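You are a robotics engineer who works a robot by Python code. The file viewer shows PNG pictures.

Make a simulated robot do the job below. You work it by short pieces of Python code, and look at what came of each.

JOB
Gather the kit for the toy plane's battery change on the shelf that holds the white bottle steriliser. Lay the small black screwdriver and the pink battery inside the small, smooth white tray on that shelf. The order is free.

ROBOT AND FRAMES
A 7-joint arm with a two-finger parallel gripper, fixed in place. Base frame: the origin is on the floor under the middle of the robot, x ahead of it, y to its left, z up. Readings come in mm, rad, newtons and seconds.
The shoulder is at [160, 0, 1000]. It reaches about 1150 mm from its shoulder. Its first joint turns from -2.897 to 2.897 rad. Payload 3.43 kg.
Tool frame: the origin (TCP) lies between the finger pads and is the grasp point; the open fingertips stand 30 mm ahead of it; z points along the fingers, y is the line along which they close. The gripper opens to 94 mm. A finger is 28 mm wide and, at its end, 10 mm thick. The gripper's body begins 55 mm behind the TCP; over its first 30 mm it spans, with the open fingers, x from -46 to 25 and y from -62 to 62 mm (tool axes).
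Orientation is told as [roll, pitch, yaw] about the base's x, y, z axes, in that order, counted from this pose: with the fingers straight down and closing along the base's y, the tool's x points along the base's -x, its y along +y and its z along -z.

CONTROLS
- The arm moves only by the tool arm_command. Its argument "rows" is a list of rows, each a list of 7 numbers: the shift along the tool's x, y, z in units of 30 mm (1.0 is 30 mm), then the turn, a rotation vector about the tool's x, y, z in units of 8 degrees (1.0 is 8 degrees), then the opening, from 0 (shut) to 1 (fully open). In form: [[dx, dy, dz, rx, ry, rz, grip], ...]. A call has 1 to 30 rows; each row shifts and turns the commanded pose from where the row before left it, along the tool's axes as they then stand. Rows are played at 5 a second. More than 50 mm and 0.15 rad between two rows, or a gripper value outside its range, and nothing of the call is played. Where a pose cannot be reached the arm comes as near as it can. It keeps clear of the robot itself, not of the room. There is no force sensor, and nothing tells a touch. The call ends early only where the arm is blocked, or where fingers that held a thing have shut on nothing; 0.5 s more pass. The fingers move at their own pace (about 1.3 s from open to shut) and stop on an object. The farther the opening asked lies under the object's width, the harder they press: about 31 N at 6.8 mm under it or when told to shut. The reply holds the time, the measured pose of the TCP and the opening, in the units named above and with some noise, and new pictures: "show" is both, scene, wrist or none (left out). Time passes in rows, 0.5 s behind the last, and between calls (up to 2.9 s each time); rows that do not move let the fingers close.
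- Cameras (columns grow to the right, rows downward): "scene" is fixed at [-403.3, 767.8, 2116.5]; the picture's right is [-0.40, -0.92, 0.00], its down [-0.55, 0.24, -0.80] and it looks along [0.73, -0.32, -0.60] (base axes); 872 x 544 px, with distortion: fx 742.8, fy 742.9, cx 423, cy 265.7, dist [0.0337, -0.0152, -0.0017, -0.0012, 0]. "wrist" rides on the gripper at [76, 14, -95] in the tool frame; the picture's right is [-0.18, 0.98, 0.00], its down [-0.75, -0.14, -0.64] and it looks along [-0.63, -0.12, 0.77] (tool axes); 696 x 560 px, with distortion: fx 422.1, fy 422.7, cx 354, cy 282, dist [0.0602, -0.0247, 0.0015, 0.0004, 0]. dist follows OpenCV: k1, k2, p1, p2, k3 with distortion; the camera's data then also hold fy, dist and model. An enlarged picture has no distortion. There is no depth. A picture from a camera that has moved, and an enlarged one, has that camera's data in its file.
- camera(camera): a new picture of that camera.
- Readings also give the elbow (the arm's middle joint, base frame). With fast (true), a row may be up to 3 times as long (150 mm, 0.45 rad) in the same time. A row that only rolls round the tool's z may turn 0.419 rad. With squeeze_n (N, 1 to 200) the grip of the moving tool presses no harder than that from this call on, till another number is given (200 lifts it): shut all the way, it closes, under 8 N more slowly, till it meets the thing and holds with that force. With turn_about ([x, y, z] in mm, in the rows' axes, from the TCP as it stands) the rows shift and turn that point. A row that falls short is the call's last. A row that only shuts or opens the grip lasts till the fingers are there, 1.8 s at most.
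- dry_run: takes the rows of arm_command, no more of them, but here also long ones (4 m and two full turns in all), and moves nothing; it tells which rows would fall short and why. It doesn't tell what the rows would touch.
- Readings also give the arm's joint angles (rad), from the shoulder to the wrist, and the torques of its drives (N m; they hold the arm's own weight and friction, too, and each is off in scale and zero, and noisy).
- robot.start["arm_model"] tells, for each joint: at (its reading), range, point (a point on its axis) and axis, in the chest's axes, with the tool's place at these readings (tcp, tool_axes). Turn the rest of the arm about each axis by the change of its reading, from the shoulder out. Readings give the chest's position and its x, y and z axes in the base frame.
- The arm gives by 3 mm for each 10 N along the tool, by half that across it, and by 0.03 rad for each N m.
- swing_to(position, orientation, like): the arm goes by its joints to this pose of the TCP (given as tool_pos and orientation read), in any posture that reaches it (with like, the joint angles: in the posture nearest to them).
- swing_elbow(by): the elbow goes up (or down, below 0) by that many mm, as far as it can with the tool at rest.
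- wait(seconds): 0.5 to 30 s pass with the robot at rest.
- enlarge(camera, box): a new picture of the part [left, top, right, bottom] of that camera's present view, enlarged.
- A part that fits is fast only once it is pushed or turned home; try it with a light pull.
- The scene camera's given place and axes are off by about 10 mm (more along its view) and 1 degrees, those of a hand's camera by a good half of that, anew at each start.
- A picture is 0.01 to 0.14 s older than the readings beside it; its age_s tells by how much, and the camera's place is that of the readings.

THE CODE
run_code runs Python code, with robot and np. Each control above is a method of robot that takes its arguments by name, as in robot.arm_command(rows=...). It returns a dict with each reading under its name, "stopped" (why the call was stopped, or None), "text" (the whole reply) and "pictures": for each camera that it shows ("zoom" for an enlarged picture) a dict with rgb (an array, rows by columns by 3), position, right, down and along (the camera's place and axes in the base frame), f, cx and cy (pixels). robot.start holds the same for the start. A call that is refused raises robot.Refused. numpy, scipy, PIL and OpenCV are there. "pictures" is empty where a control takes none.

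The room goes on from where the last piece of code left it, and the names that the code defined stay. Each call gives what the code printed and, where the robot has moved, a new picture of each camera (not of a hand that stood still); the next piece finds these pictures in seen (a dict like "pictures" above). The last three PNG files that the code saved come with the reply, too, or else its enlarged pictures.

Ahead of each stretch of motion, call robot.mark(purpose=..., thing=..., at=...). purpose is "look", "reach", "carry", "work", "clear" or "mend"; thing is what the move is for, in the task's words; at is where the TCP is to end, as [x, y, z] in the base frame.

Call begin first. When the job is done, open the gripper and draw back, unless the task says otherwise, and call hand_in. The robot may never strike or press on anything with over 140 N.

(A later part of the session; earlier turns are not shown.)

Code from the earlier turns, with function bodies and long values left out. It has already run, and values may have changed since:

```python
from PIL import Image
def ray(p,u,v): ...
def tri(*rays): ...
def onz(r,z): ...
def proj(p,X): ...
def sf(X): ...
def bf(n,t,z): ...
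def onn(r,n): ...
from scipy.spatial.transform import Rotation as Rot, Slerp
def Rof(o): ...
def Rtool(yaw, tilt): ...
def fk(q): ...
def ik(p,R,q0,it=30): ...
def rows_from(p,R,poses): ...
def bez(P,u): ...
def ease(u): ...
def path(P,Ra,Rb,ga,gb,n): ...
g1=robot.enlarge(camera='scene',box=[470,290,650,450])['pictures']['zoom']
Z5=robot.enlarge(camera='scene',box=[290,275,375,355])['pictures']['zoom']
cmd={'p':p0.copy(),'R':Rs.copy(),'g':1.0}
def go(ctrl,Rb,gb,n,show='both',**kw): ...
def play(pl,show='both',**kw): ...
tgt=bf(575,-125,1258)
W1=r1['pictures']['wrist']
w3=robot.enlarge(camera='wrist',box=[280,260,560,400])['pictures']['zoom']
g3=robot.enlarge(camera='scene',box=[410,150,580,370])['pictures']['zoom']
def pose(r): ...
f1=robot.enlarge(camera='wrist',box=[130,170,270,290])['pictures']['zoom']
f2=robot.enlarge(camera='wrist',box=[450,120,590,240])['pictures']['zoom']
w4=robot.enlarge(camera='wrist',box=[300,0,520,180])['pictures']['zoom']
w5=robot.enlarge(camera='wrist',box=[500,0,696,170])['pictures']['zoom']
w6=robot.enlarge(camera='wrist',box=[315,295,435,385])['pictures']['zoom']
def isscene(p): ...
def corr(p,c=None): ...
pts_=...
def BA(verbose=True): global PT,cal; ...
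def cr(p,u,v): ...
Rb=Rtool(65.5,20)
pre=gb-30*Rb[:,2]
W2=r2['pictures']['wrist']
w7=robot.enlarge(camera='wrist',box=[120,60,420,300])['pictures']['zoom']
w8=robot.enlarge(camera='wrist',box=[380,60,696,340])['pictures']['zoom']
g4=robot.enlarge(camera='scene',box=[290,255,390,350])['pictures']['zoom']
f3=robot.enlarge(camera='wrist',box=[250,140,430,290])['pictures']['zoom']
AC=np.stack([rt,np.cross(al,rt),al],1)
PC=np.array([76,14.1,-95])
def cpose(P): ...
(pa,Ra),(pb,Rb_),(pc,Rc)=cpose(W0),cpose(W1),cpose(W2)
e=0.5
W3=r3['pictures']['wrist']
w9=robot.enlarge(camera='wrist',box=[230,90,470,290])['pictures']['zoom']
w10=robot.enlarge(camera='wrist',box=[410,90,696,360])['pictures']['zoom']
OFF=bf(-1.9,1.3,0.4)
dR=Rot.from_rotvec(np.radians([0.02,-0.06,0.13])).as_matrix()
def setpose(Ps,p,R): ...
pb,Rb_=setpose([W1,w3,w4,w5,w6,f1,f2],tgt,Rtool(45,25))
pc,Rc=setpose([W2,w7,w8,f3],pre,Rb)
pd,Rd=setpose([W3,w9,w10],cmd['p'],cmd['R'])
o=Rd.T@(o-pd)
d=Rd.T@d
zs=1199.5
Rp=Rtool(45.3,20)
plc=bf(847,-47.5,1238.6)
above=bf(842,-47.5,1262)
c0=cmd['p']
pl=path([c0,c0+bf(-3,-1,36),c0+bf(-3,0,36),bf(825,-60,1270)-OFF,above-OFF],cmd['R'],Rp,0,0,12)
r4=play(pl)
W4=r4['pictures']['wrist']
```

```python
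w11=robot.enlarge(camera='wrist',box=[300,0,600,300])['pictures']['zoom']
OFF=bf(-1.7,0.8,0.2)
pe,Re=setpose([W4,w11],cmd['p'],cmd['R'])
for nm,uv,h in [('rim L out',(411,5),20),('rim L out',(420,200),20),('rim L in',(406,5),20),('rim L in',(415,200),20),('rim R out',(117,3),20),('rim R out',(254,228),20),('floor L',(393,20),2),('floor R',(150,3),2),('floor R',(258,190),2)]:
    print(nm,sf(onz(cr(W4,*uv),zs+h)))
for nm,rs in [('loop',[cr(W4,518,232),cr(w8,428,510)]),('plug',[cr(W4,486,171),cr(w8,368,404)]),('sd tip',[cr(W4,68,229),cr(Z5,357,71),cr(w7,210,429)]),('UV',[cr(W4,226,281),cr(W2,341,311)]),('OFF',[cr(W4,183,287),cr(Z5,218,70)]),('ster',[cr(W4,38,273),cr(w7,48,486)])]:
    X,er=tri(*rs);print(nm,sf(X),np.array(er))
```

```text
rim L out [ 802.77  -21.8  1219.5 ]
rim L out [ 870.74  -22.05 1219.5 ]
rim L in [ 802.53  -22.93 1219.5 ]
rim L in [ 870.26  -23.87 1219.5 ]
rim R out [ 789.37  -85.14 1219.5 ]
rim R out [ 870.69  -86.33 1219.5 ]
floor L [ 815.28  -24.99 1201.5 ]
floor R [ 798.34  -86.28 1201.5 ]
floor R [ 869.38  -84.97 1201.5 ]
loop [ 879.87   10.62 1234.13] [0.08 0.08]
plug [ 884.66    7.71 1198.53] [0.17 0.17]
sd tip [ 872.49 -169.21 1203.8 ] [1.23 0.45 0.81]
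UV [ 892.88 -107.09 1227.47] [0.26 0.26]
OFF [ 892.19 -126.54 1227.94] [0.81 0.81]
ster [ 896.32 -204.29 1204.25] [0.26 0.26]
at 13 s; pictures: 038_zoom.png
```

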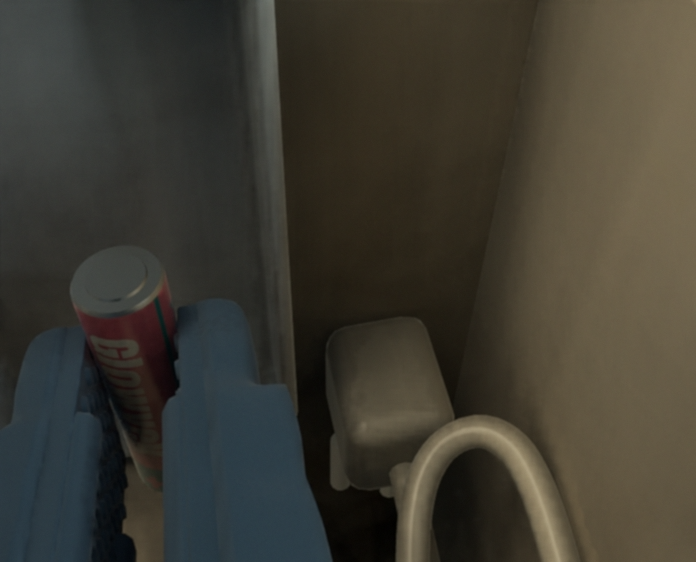

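```python
plc=bf(846,-46.8,1238.1)
robot.mark(purpose='carry',thing='pink battery',at=[float(v) for v in plc])
r5=go([plc-OFF+bf(0,0,10),plc-OFF],Rp,0,6,show='wrist')
Image.fromarray(r5['pictures']['wrist']['rgb']).save('a.png')
if r5['stopped'] is None:
    robot.mark(purpose='clear',thing='pink battery',at=[float(v) for v in plc])
    r6=play([(cmd['p'],cmd['R'],19.5/94)])
    g7=robot.enlarge(camera='scene',box=[280,275,380,365])['pictures']['zoom']
```

```text
stopped None t 14.4 tcp [ 846.27  -48.65 1238.6 ] cmd [ 847.7  -47.6 1237.9] rot err [ 0.05  0.   -0.02] w 12.9
q [-1.541, 0.564, -1.087, 1.323, 0.593, 1.203, -0.3] tq [-0.78, -29.34, -6.53, -11.59, 0.09, -0.06, 0.04] elbow [ 342.52   52.04 1410.  ] j5 [ 487.6    34.14 1444.96] wr [ 776.43  -48.05 1434.92]
stopped None t 15.2 tcp [ 847.68  -48.22 1238.1 ] cmd [ 847.7  -47.6 1237.9] rot err [ 0.05  0.   -0.02] w 19.0
q [-1.541, 0.564, -1.086, 1.325, 0.593, 1.201, -0.302] tq [-0.37, -31.05, -7.53, -13.16, 0.06, -0.27, 0.0] elbow [ 349.59   55.15 1411.  ] j5 [ 487.68   34.14 1444.62] wr [ 776.47  -48.08 1433.92]
at 15 s; pictures: scene, wrist, a.png
```

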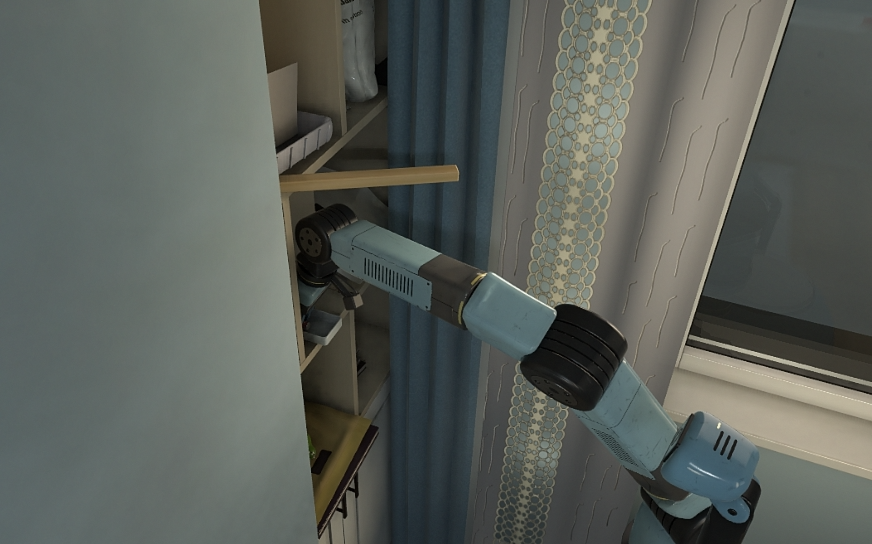

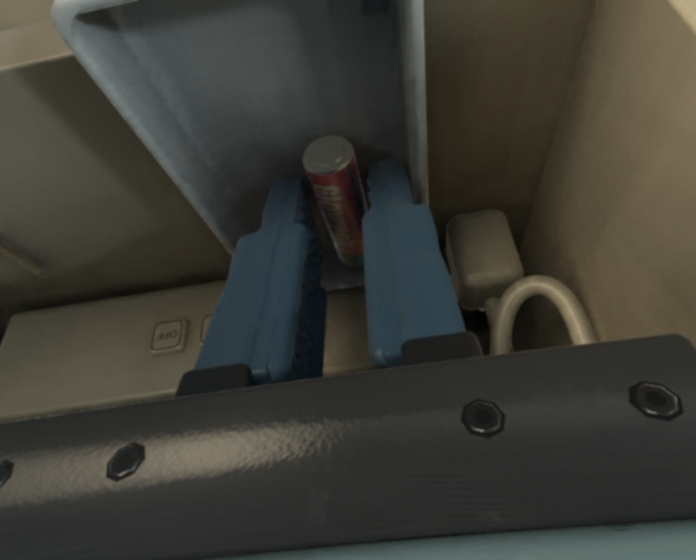

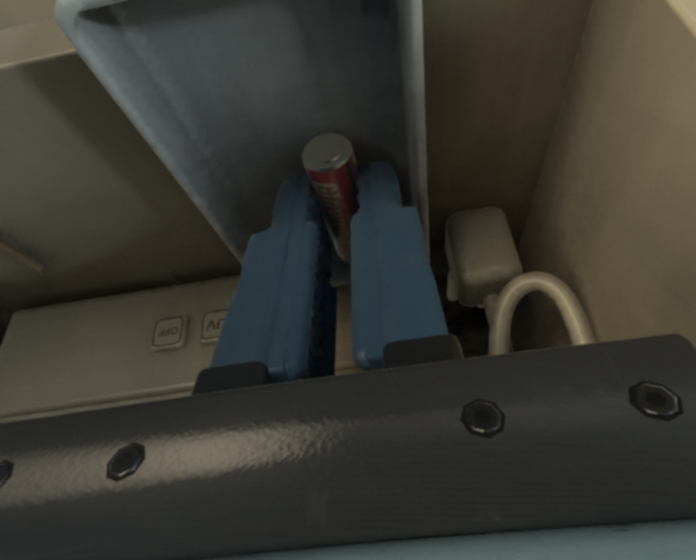

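```python
print('thick end',sf(onz(cr(w7,172,222),1203.5)),'dia',np.linalg.norm(onz(cr(w7,122,120),1203.6)-onz(cr(w7,184,120),1203.6)))
Rsd=Rtool(45,12)
gs=bf(810,-169.3,1233.0)
pre2=gs-22*Rsd[:,2]
c0=cmd['p']
pl=path([c0,c0+bf(-4,0,40),c0+bf(-8,0,40),bf(803,-165,1274)-OFF,pre2-OFF],cmd['R'],Rsd,cmd['g'],cmd['g'],13)
for p,R,g in pl:print(sf(p+OFF),sf(p+OFF+R@[14,-19.5,30]),sf(p+R@[0,0,-205]))
print(robot.dry_run(rows=rows_from(cmd['p'],cmd['R'],pl))['text'])
robot.mark(purpose='reach',thing='small black screwdriver',at=[float(v) for v in gs])
r7=play(pl)
W5=r7['pictures']['wrist'];print(sf(cpose(W5)[0]))
w12=robot.enlarge(camera='wrist',box=[220,50,460,290])['pictures']['zoom']
g8=robot.enlarge(camera='scene',box=[290,260,390,350])['pictures']['zoom']
```

```text
thick end [ 819.79 -169.66 1203.5 ] dia 8.280167281317514
[ 845.73  -46.8  1240.73] [ 842.86  -66.32 1207.76] [ 777.77  -47.96 1433.33]
[ 844.86  -46.95 1248.03] [ 841.77  -66.46 1215.07] [ 778.16  -48.09 1441.08]
[ 842.81  -48.76 1258.84] [ 839.38  -68.27 1225.92] [ 778.04  -49.87 1452.57]
[ 838.27  -57.64 1268.47] [ 834.41  -77.16 1235.6 ] [ 775.96  -58.71 1463.03]
[ 832.66  -72.43 1272.33] [ 828.31  -91.94 1239.52] [ 773.19  -73.46 1467.79]
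[ 827.05  -89.11 1273.14] [ 822.18 -108.62 1240.4 ] [ 770.66  -90.1  1469.54]
[ 821.64 -106.33 1272.41] [ 816.24 -125.84 1239.75] [ 768.42 -107.27 1469.71]
[ 816.64 -123.14 1270.66] [ 810.71 -142.65 1238.09] [ 766.53 -124.04 1468.8 ]
[ 812.25 -138.68 1268.14] [ 805.83 -158.18 1235.67] [ 765.03 -139.55 1467.02]
[ 808.71 -152.05 1264.95] [ 801.88 -171.56 1232.56] [ 764.01 -152.9  1464.43]
[ 806.3  -162.29 1261.11] [ 799.14 -181.79 1228.79] [ 763.6  -163.11 1461.05]
[ 805.33 -168.13 1256.86] [ 797.95 -187.63 1224.58] [ 763.94 -168.94 1457.08]
[ 805.43 -169.3  1254.52] [ 797.97 -188.8  1222.26] [ 764.5  -170.1  1454.84]
every row is in reach
stopped None t 18.1 tcp [ 804.97 -169.71 1253.4 ] cmd [ 807.13 -170.1  1254.32] rot err [ 0.1  -0.03 -0.09] w 19.0
q [-1.377, 0.522, -1.094, 1.321, 0.55, 1.372, -0.454] tq [-0.53, -29.51, -6.74, -12.6, 0.01, -0.15, -0.03] elbow [ 352.92    3.04 1419.  ] j5 [ 490.37  -40.39 1461.04] wr [ 761.48 -169.89 1458.93]
[ 805.43 -170.7  1254.63]
at 18 s; pictures: scene, wrist, 045_zoom.png, 046_zoom.png
```

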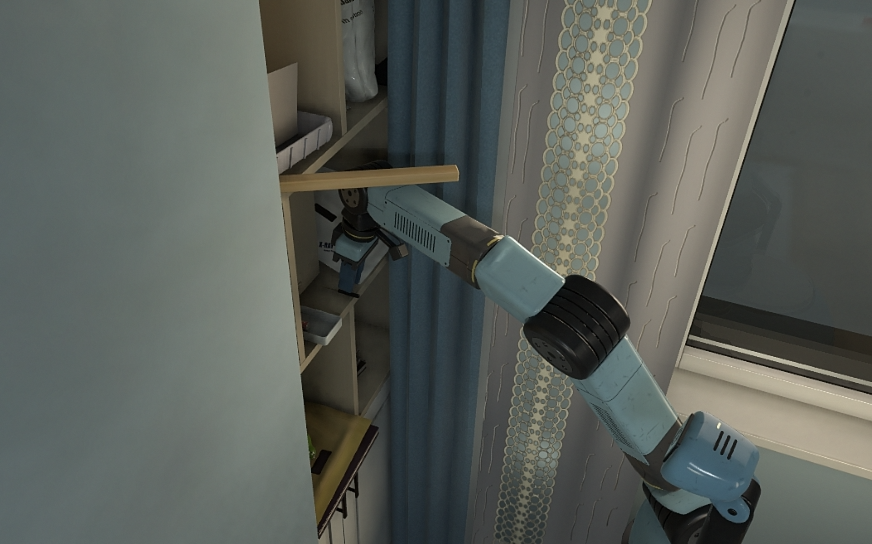

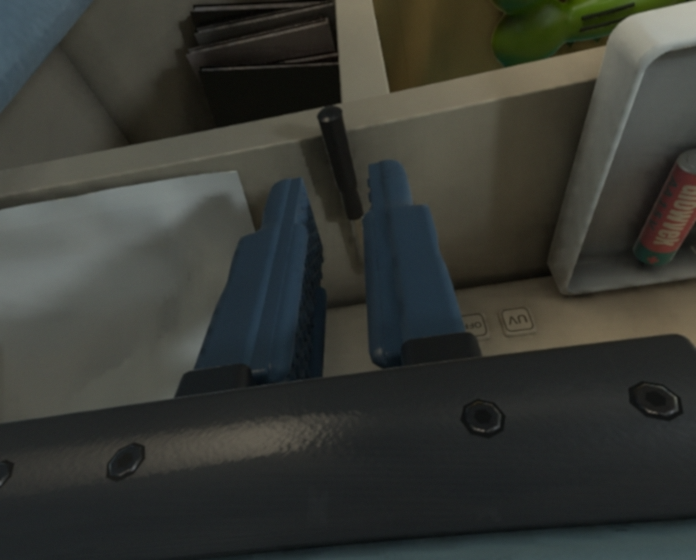

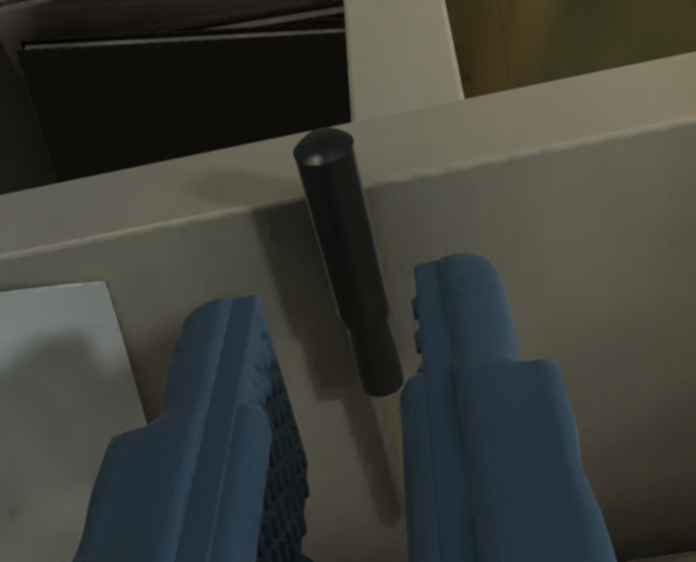

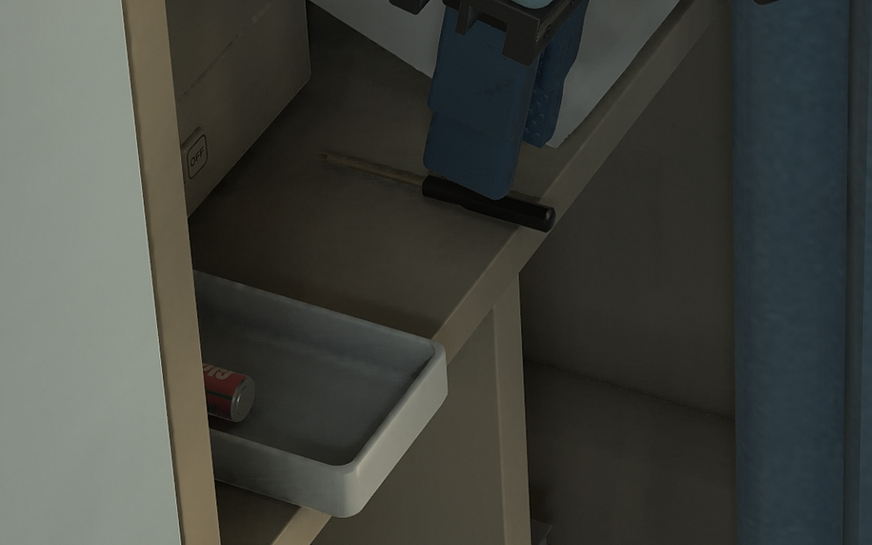

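```python
OFF=bf(-1.6,0.1,0.0)
pf,Rf=setpose([W5,w12],cmd['p'],cmd['R'])
for nm,P,uv,zz in [('sd end',w12,(324,146),1203.6),('sd h0',w12,(382,384),1203.4),('xray',w12,(105,281),1200),('edge',w12,(200,218),1199.3),('bat',g8,(243,400),1209.5),('tray BR',W5,(562,293),1219.5),('tray back',W5,(680,281),1219.5),('tray FR',W5,(643,58),1219.5),('bat far',W5,(651,254),1209.5)]:
    print(nm,sf(onz(cr(P,*uv),zz)))
print(proj(corr(g8),[pf+Rf@[14,19.5,30],pf+Rf@[-14,19.5,30],pf+Rf@[14,-10,30]]),proj(corr(w12),[pf+Rf@[14,10,30],pf+Rf@[14,-10,30]]))
X,er=tri(cr(w12,324,146),cr(g8,550,218));print(sf(X),er,Rf.T@(X-pf))
```

```text
sd end [ 790.5  -169.52 1203.6 ]
sd h0 [ 834.45 -169.86 1203.4 ]
xray [ 807.11 -207.71 1200.  ]
edge [ 800.14 -190.28 1199.3 ]
bat [ 832.72  -48.66 1209.5 ]
tray BR [ 886.3   -87.15 1219.5 ]
tray back [ 889.36  -39.14 1219.5 ]
tray FR [ 784.34  -87.33 1219.5 ]
bat far [ 880.72  -48.84 1209.5 ]
[[498.3  202.61]
 [419.95 165.76]
 [540.59 149.54]] [[412.79 264.7 ]
 [259.99 292.67]]
[ 789.99 -169.41 1204.52] [0.012028544515090675, 0.012028544515261069] [25.6   0.55 45.46]
at 18 s; pictures: none, as the robot has not moved
```

```python
gs=bf(810,-169.6,1233.1)
robot.mark(purpose='reach',thing='small black screwdriver',at=[float(v) for v in gs])
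pl=path([cmd['p'],gs-OFF],cmd['R'],Rsd,cmd['g'],cmd['g'],5)
pl+=[pl[-1],(pl[-1][0],Rsd,0.0)]
r8=play(pl,squeeze_n=16)
W6=r8['pictures']['wrist'];print(sf(cpose(W6)[0]))
w13=robot.enlarge(camera='wrist',box=[220,70,460,310])['pictures']['zoom']
g9=robot.enlarge(camera='scene',box=[290,260,390,350])['pictures']['zoom']
```

```text
stopped None t 20.4 tcp [ 809.64 -170.98 1233.2 ] cmd [ 811.6 -169.7 1233.1] rot err [ 0.04  0.03 -0.09] w 7.3
q [-1.381, 0.541, -1.098, 1.351, 0.571, 1.34, -0.471] tq [-1.1, -28.76, -6.64, -12.34, 0.11, -0.01, 0.0] elbow [ 361.19    7.92 1417.2 ] j5 [ 497.21  -36.83 1450.75] wr [ 766.34 -169.84 1438.26]
[ 810.57 -169.78 1234.82]
at 20 s; pictures: scene, wrist, 049_zoom.png, 050_zoom.png
```

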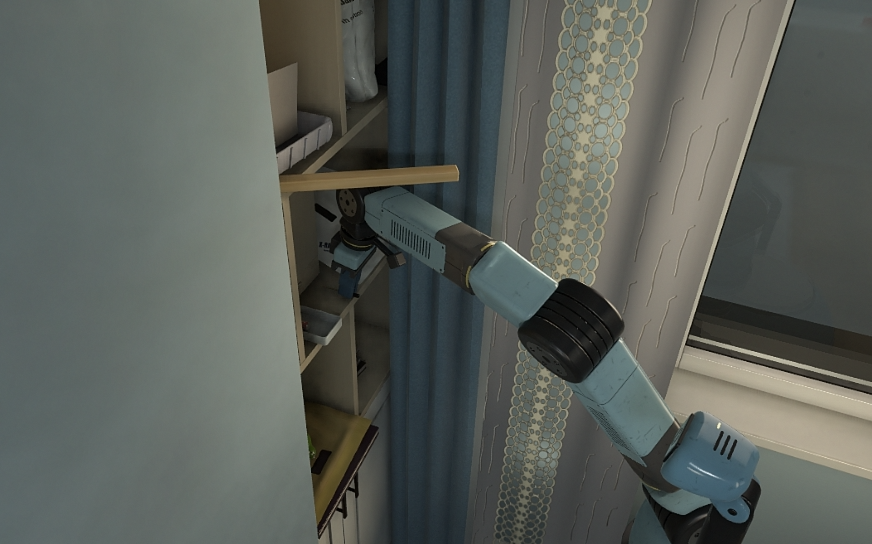

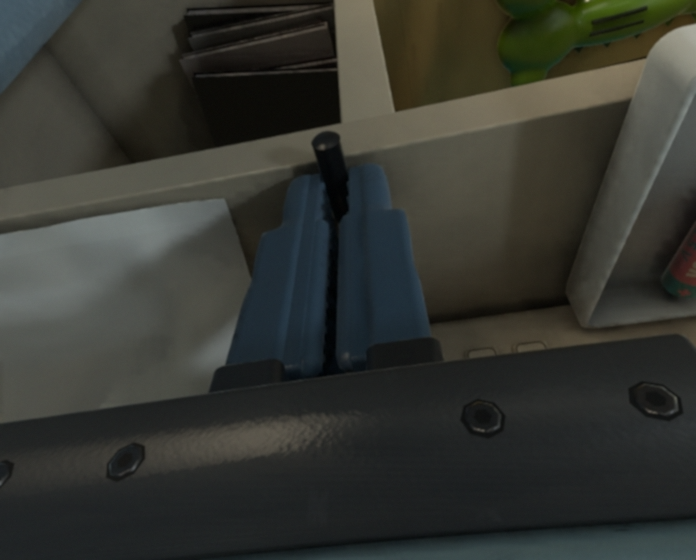

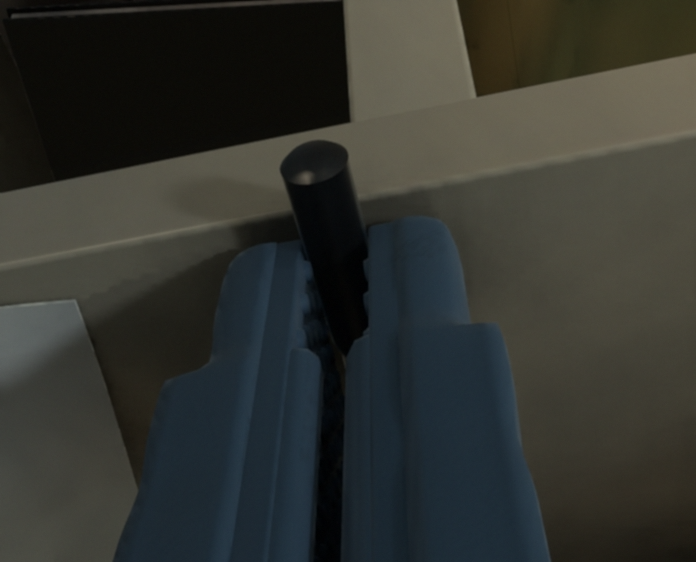

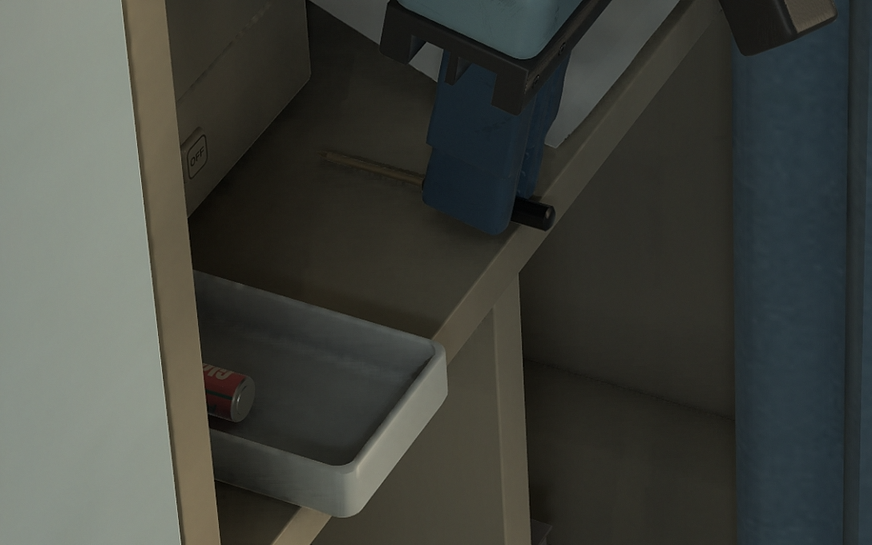

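```python
pls=bf(809,-65,1236.4)
above=bf(808.5,-65,1257)
c0=cmd['p']
pl=path([c0,c0+bf(0,0,30),c0+bf(0,10,38),bf(808.5,-68,1272)-OFF,above-OFF],cmd['R'],Rsd,0,0,12)
for p,R,g in pl:print(sf(p+OFF),sf(p+OFF+R@[14,14,30]))
print(robot.dry_run(rows=rows_from(cmd['p'],cmd['R'],pl))['text'])
robot.mark(purpose='carry',thing='small black screwdriver',at=[float(v) for v in pls])
r9=play(pl)
W7=r9['pictures']['wrist'];print(sf(cpose(W7)[0]))
g10=robot.enlarge(camera='scene',box=[280,270,380,360])['pictures']['zoom']
```

```text
[ 810.   -169.57 1235.6 ] [ 802.54 -155.57 1203.34]
[ 810.   -168.99 1242.47] [ 802.54 -154.99 1210.22]
[ 809.96 -165.36 1252.16] [ 802.5  -151.36 1219.9 ]
[ 809.83 -155.35 1260.33] [ 802.38 -141.35 1228.07]
[ 809.64 -141.26 1264.83] [ 802.18 -127.26 1232.58]
[ 809.41 -125.69 1266.94] [ 801.95 -111.69 1234.68]
[ 809.17 -109.99 1267.48] [ 801.72  -95.99 1235.22]
[ 808.95  -95.17 1266.84] [ 801.49  -81.17 1234.58]
[ 808.75  -82.21 1265.18] [ 801.29  -68.21 1232.93]
[ 808.6   -72.13 1262.58] [ 801.14  -58.13 1230.33]
[ 808.51  -66.2  1259.15] [ 801.06  -52.2  1226.9 ]
[ 808.5  -65.  1257. ] [ 801.04  -51.   1224.74]
every row is in reach
stopped None t 23.2 tcp [ 810.56  -67.1  1257.7 ] cmd [ 810.1  -65.1 1257. ] rot err [ 0.04  0.03 -0.09] w 7.1
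q [-1.531, 0.538, -1.107, 1.3, 0.536, 1.379, -0.298] tq [-0.31, -29.65, -7.22, -13.15, 0.09, -0.05, 0.03] elbow [ 339.2    41.79 1417.7 ] j5 [ 479.14   21.3  1458.95] wr [ 766.75  -65.57 1461.72]
[ 810.29  -65.69 1257.25]
at 23 s; pictures: scene, wrist, 054_zoom.png
```

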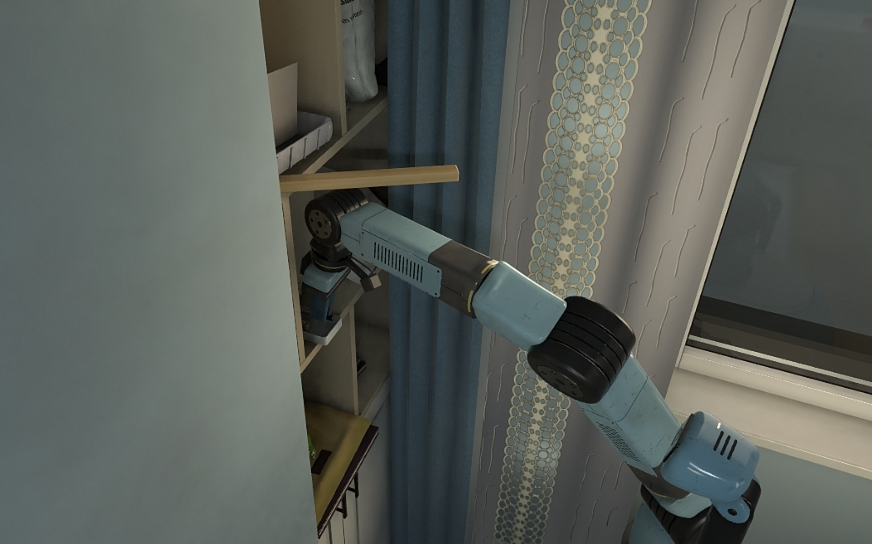

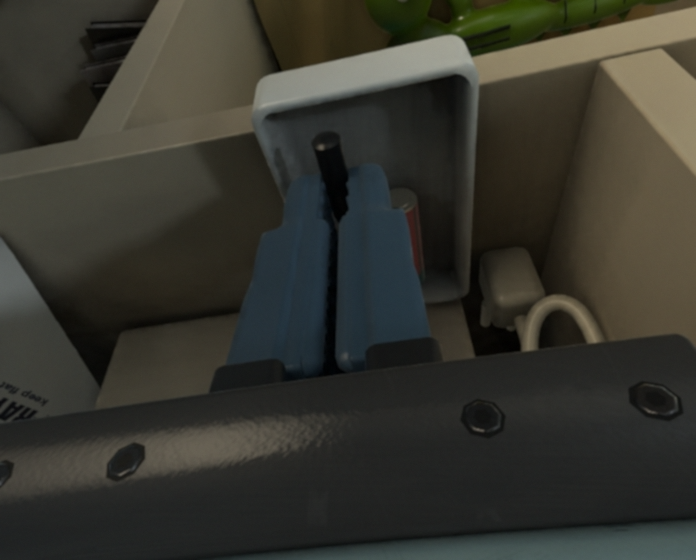

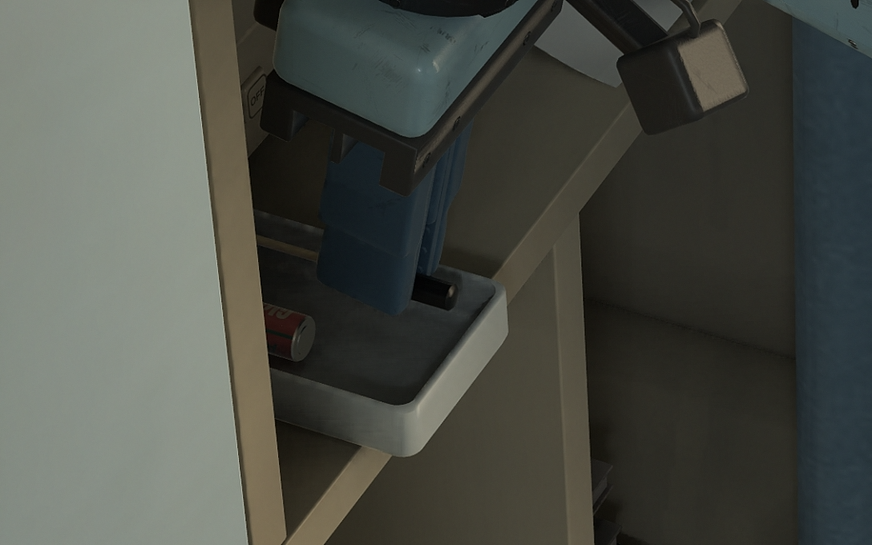

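```python
pg,Rg=setpose([W7],cmd['p'],cmd['R'])
for nm,rs in [('sd end',[cr(W7,326,141),cr(g10,453,295)]),('bat end',[cr(W7,403,199),cr(g10,304,339)]),('FR',[cr(W7,262,113),cr(g10,500,283)]),('FL',[cr(W7,470,72),cr(g10,412,406)])]:
    X,er=tri(*rs);print(nm,sf(X),np.array(er))
print(sf(onz(cr(W7,350,97),1219.5)),sf(onz(cr(g10,470,324),1219.5)),sf(onz(cr(W7,275,160),1219.5)))
```

```text
sd end [ 788.74  -64.66 1229.31] [0.76 0.76]
bat end [ 829.78  -45.56 1212.03] [1.15 1.15]
FR [ 780.66  -79.94 1224.58] [1.27 1.27]
FL [ 781.98  -24.76 1221.02] [0.13 0.13]
[ 782.48  -56.48 1219.5 ] [ 784.54  -65.29 1219.5 ] [ 797.25  -82.89 1219.5 ]
at 23 s; pictures: none, as the robot has not moved
```

```python
pls=bf(807.7,-64.2,1236.2)
robot.mark(purpose='carry',thing='small black screwdriver',at=[float(v) for v in pls])
r10=go([pls-OFF],Rsd,0,6,show='wrist')
if r10['stopped'] is None:
    robot.mark(purpose='clear',thing='small black screwdriver',at=[float(v) for v in pls])
    r11=play([(cmd['p'],cmd['R'],14/94)])
    g11=robot.enlarge(camera='scene',box=[280,270,380,360])['pictures']['zoom']
    w14=robot.enlarge(camera='wrist',box=[220,40,520,320])['pictures']['zoom']
```

```text
stopped None t 24.6 tcp [ 808.15  -64.28 1237.9 ] cmd [ 809.3  -64.3 1236.2] rot err [ 0.04 -0.03 -0.09] w 7.1
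q [-1.555, 0.543, -1.121, 1.351, 0.548, 1.337, -0.311] tq [0.34, -28.63, -6.89, -12.53, -0.08, 0.03, 0.01] elbow [ 336.51   47.59 1420.2 ] j5 [ 477.94   25.82 1451.83] wr [ 764.38  -64.36 1442.16]
stopped None t 25.1 tcp [ 807.59  -64.98 1237.4 ] cmd [ 809.3  -64.3 1236.2] rot err [-0.16  0.03  0.08] w 14.1
q [-1.553, 0.543, -1.119, 1.353, 0.548, 1.335, -0.312] tq [0.08, -28.91, -7.66, -12.67, -0.04, -0.22, -0.03] elbow [ 336.51   47.59 1420.2 ] j5 [ 478.34   25.23 1451.42] wr [ 764.65  -65.29 1440.94]
at 25 s; pictures: scene, wrist, 058_zoom.png, 059_zoom.png
```

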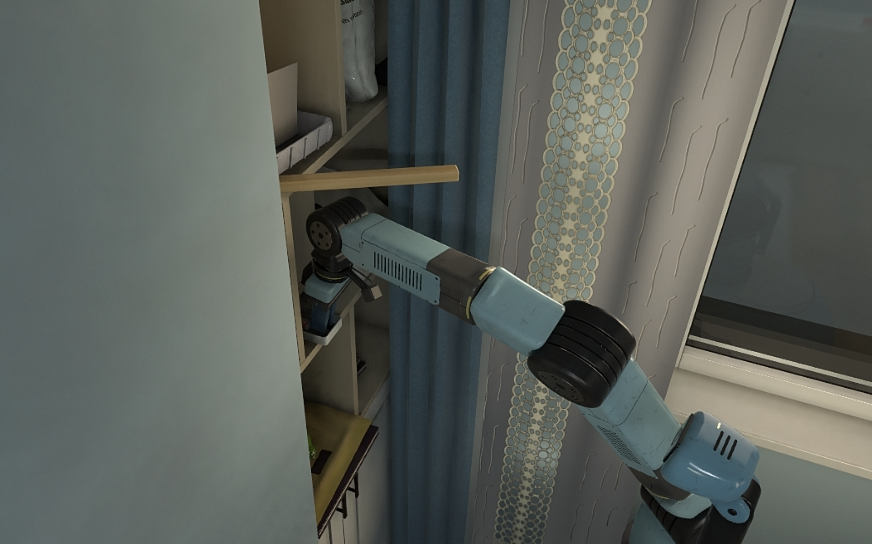

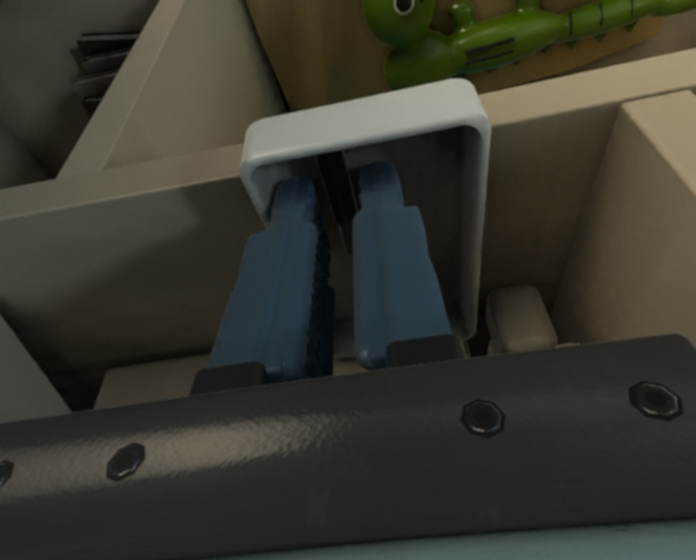

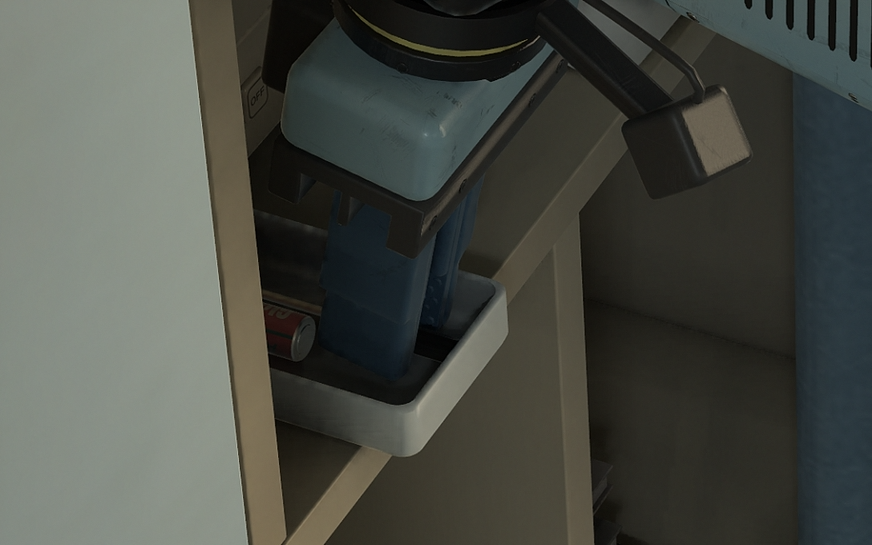

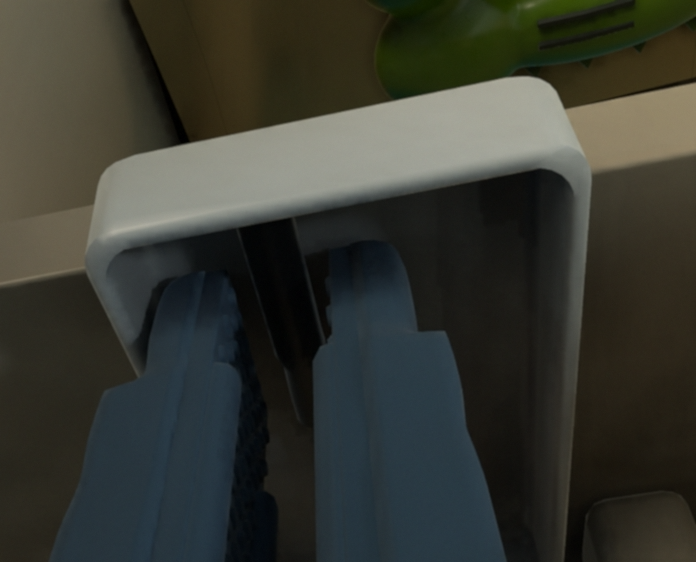

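```python
end=bf(665,-66,1255)
c0=cmd['p']
pl=path([c0,c0+bf(-1,0,36),c0+bf(-6,0,42),bf(760,-65,1264)-OFF,end-OFF],cmd['R'],Rtool(45,16),0,0,14)
pl=[(p,R,min(1,14/94+max(0,i-4)*0.125)) for i,(p,R,g) in enumerate(pl)]
for p,R,g in pl:print(sf(p+OFF),sf(p+OFF+R@[14,0,30]),sf(p+R@[0,0,-205]),round(g,2))
print(robot.dry_run(rows=rows_from(cmd['p'],cmd['R'],pl))['text'])
robot.mark(purpose='clear',thing='small black screwdriver',at=[float(v) for v in end])
r12=play(pl)
e1=robot.enlarge(camera='scene',box=[290,275,375,355])['pictures']['zoom']
e2=robot.enlarge(camera='wrist',box=[240,150,500,360])['pictures']['zoom']
e3=robot.enlarge(camera='scene',box=[240,0,500,280])['pictures']['zoom']
```

```text
[ 807.62  -64.2  1238.64] [ 800.2   -64.2  1206.38] [ 766.4   -64.3  1439.12] 0.15
[ 807.25  -64.2  1245.47] [ 799.92  -64.2  1213.19] [ 765.46  -64.3  1445.82] 0.15
[ 805.66  -64.21 1255.83] [ 798.47  -64.21 1223.52] [ 762.98  -64.31 1456.  ] 0.15
[ 798.06  -64.32 1266.43] [ 791.05  -64.32 1234.07] [ 754.27  -64.42 1466.34] 0.15
[ 782.82  -64.53 1269.07] [ 776.02  -64.53 1236.67] [ 737.72  -64.63 1468.69] 0.15
[ 765.78  -64.78 1267.77] [ 759.21  -64.78 1235.32] [ 719.27  -64.88 1467.05] 0.27
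[ 748.11  -65.02 1265.42] [ 741.78  -65.02 1232.93] [ 700.11  -65.12 1464.33] 0.4
[ 730.46  -65.24 1262.9 ] [ 724.38  -65.24 1230.36] [ 680.99  -65.34 1461.44] 0.52
[ 713.52  -65.45 1260.56] [ 707.67  -65.45 1227.98] [ 662.64  -65.55 1458.73] 0.65
[ 698.02  -65.64 1258.59] [ 692.38  -65.64 1225.96] [ 645.85  -65.74 1456.41] 0.77
[ 684.68  -65.79 1257.03] [ 679.22  -65.79 1224.38] [ 631.4   -65.89 1454.55] 0.9
[ 674.24  -65.9  1255.91] [ 668.92  -65.9  1223.23] [ 620.09  -66.   1453.19] 1
[ 667.43  -65.97 1255.23] [ 662.21  -65.97 1222.54] [ 612.73  -66.07 1452.35] 1
[ 665.  -66. 1255.] [ 659.81  -66.   1222.3 ] [ 610.09  -66.1  1452.06] 1
every row is in reach
stopped None t 28.2 tcp [ 663.97  -67.6  1255.9 ] cmd [ 666.6  -66.1 1255. ] rot err [-0.08  0.01 -0.09] w 94.3
q [-2.213, 0.147, -1.47, 1.738, 0.168, 1.11, -0.075] tq [0.63, -7.65, -2.16, -14.43, -0.07, -0.21, 0.04] elbow [ 164.12  -40.8  1489.4 ] j5 [ 312.83  -46.25 1510.13] wr [ 607.76  -66.42 1456.37]
at 28 s; pictures: scene, wrist, 063_zoom.png, 064_zoom.png, 065_zoom.png
```

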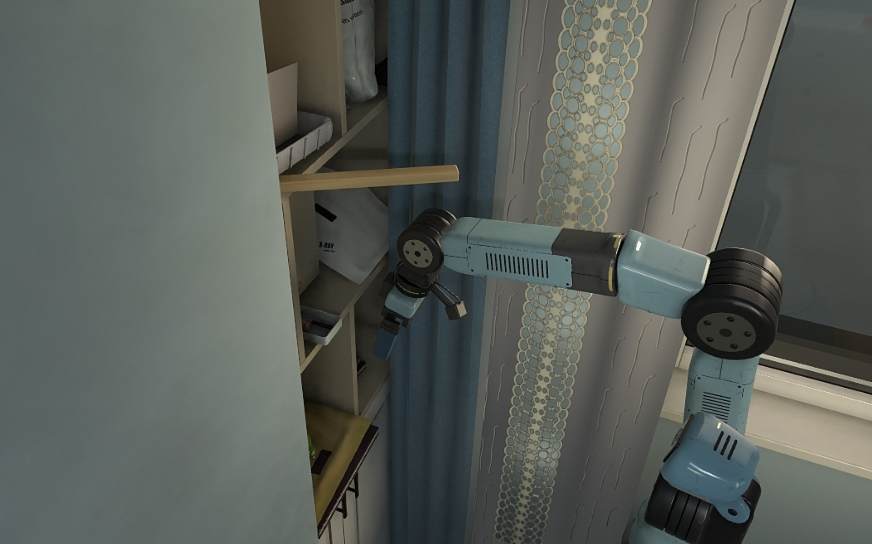

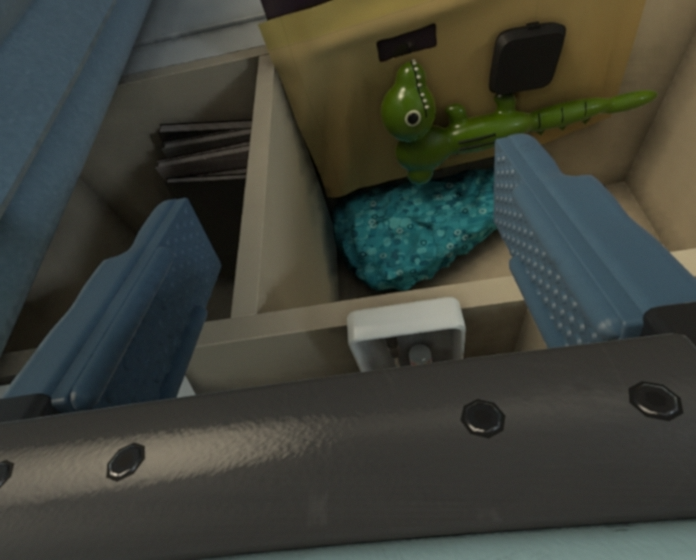

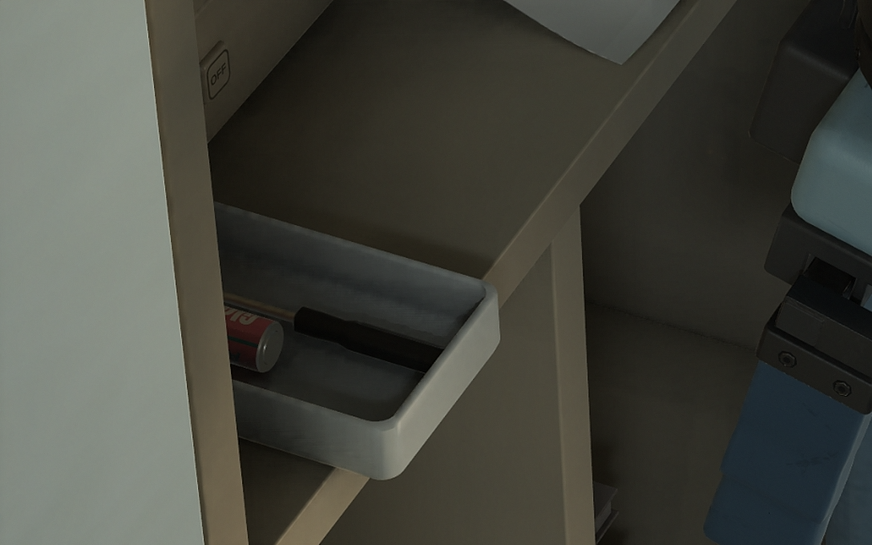

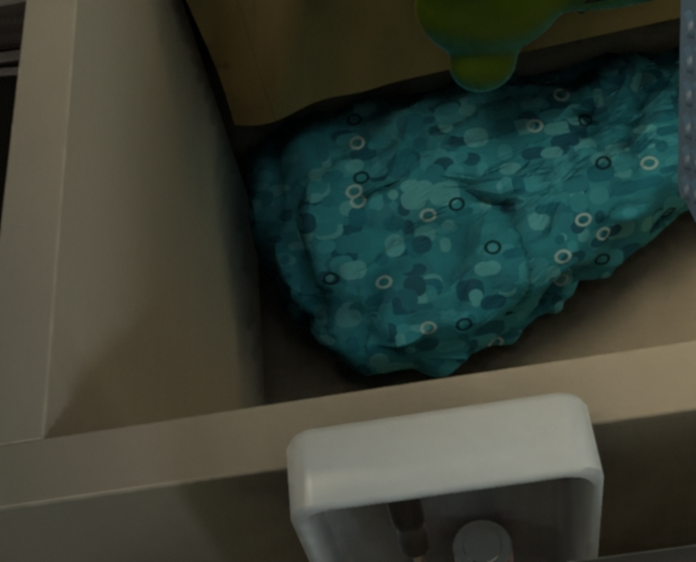

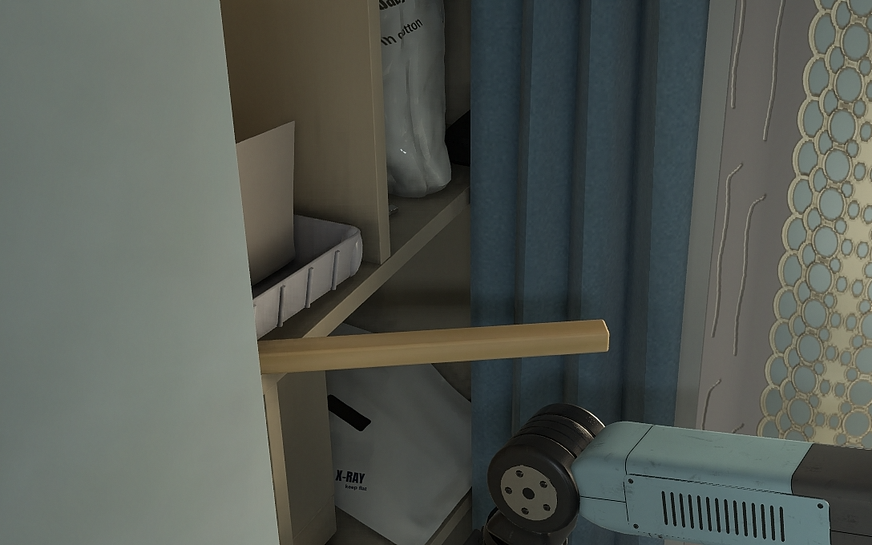

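Request:
hand_in()

```text
Handed in.
```

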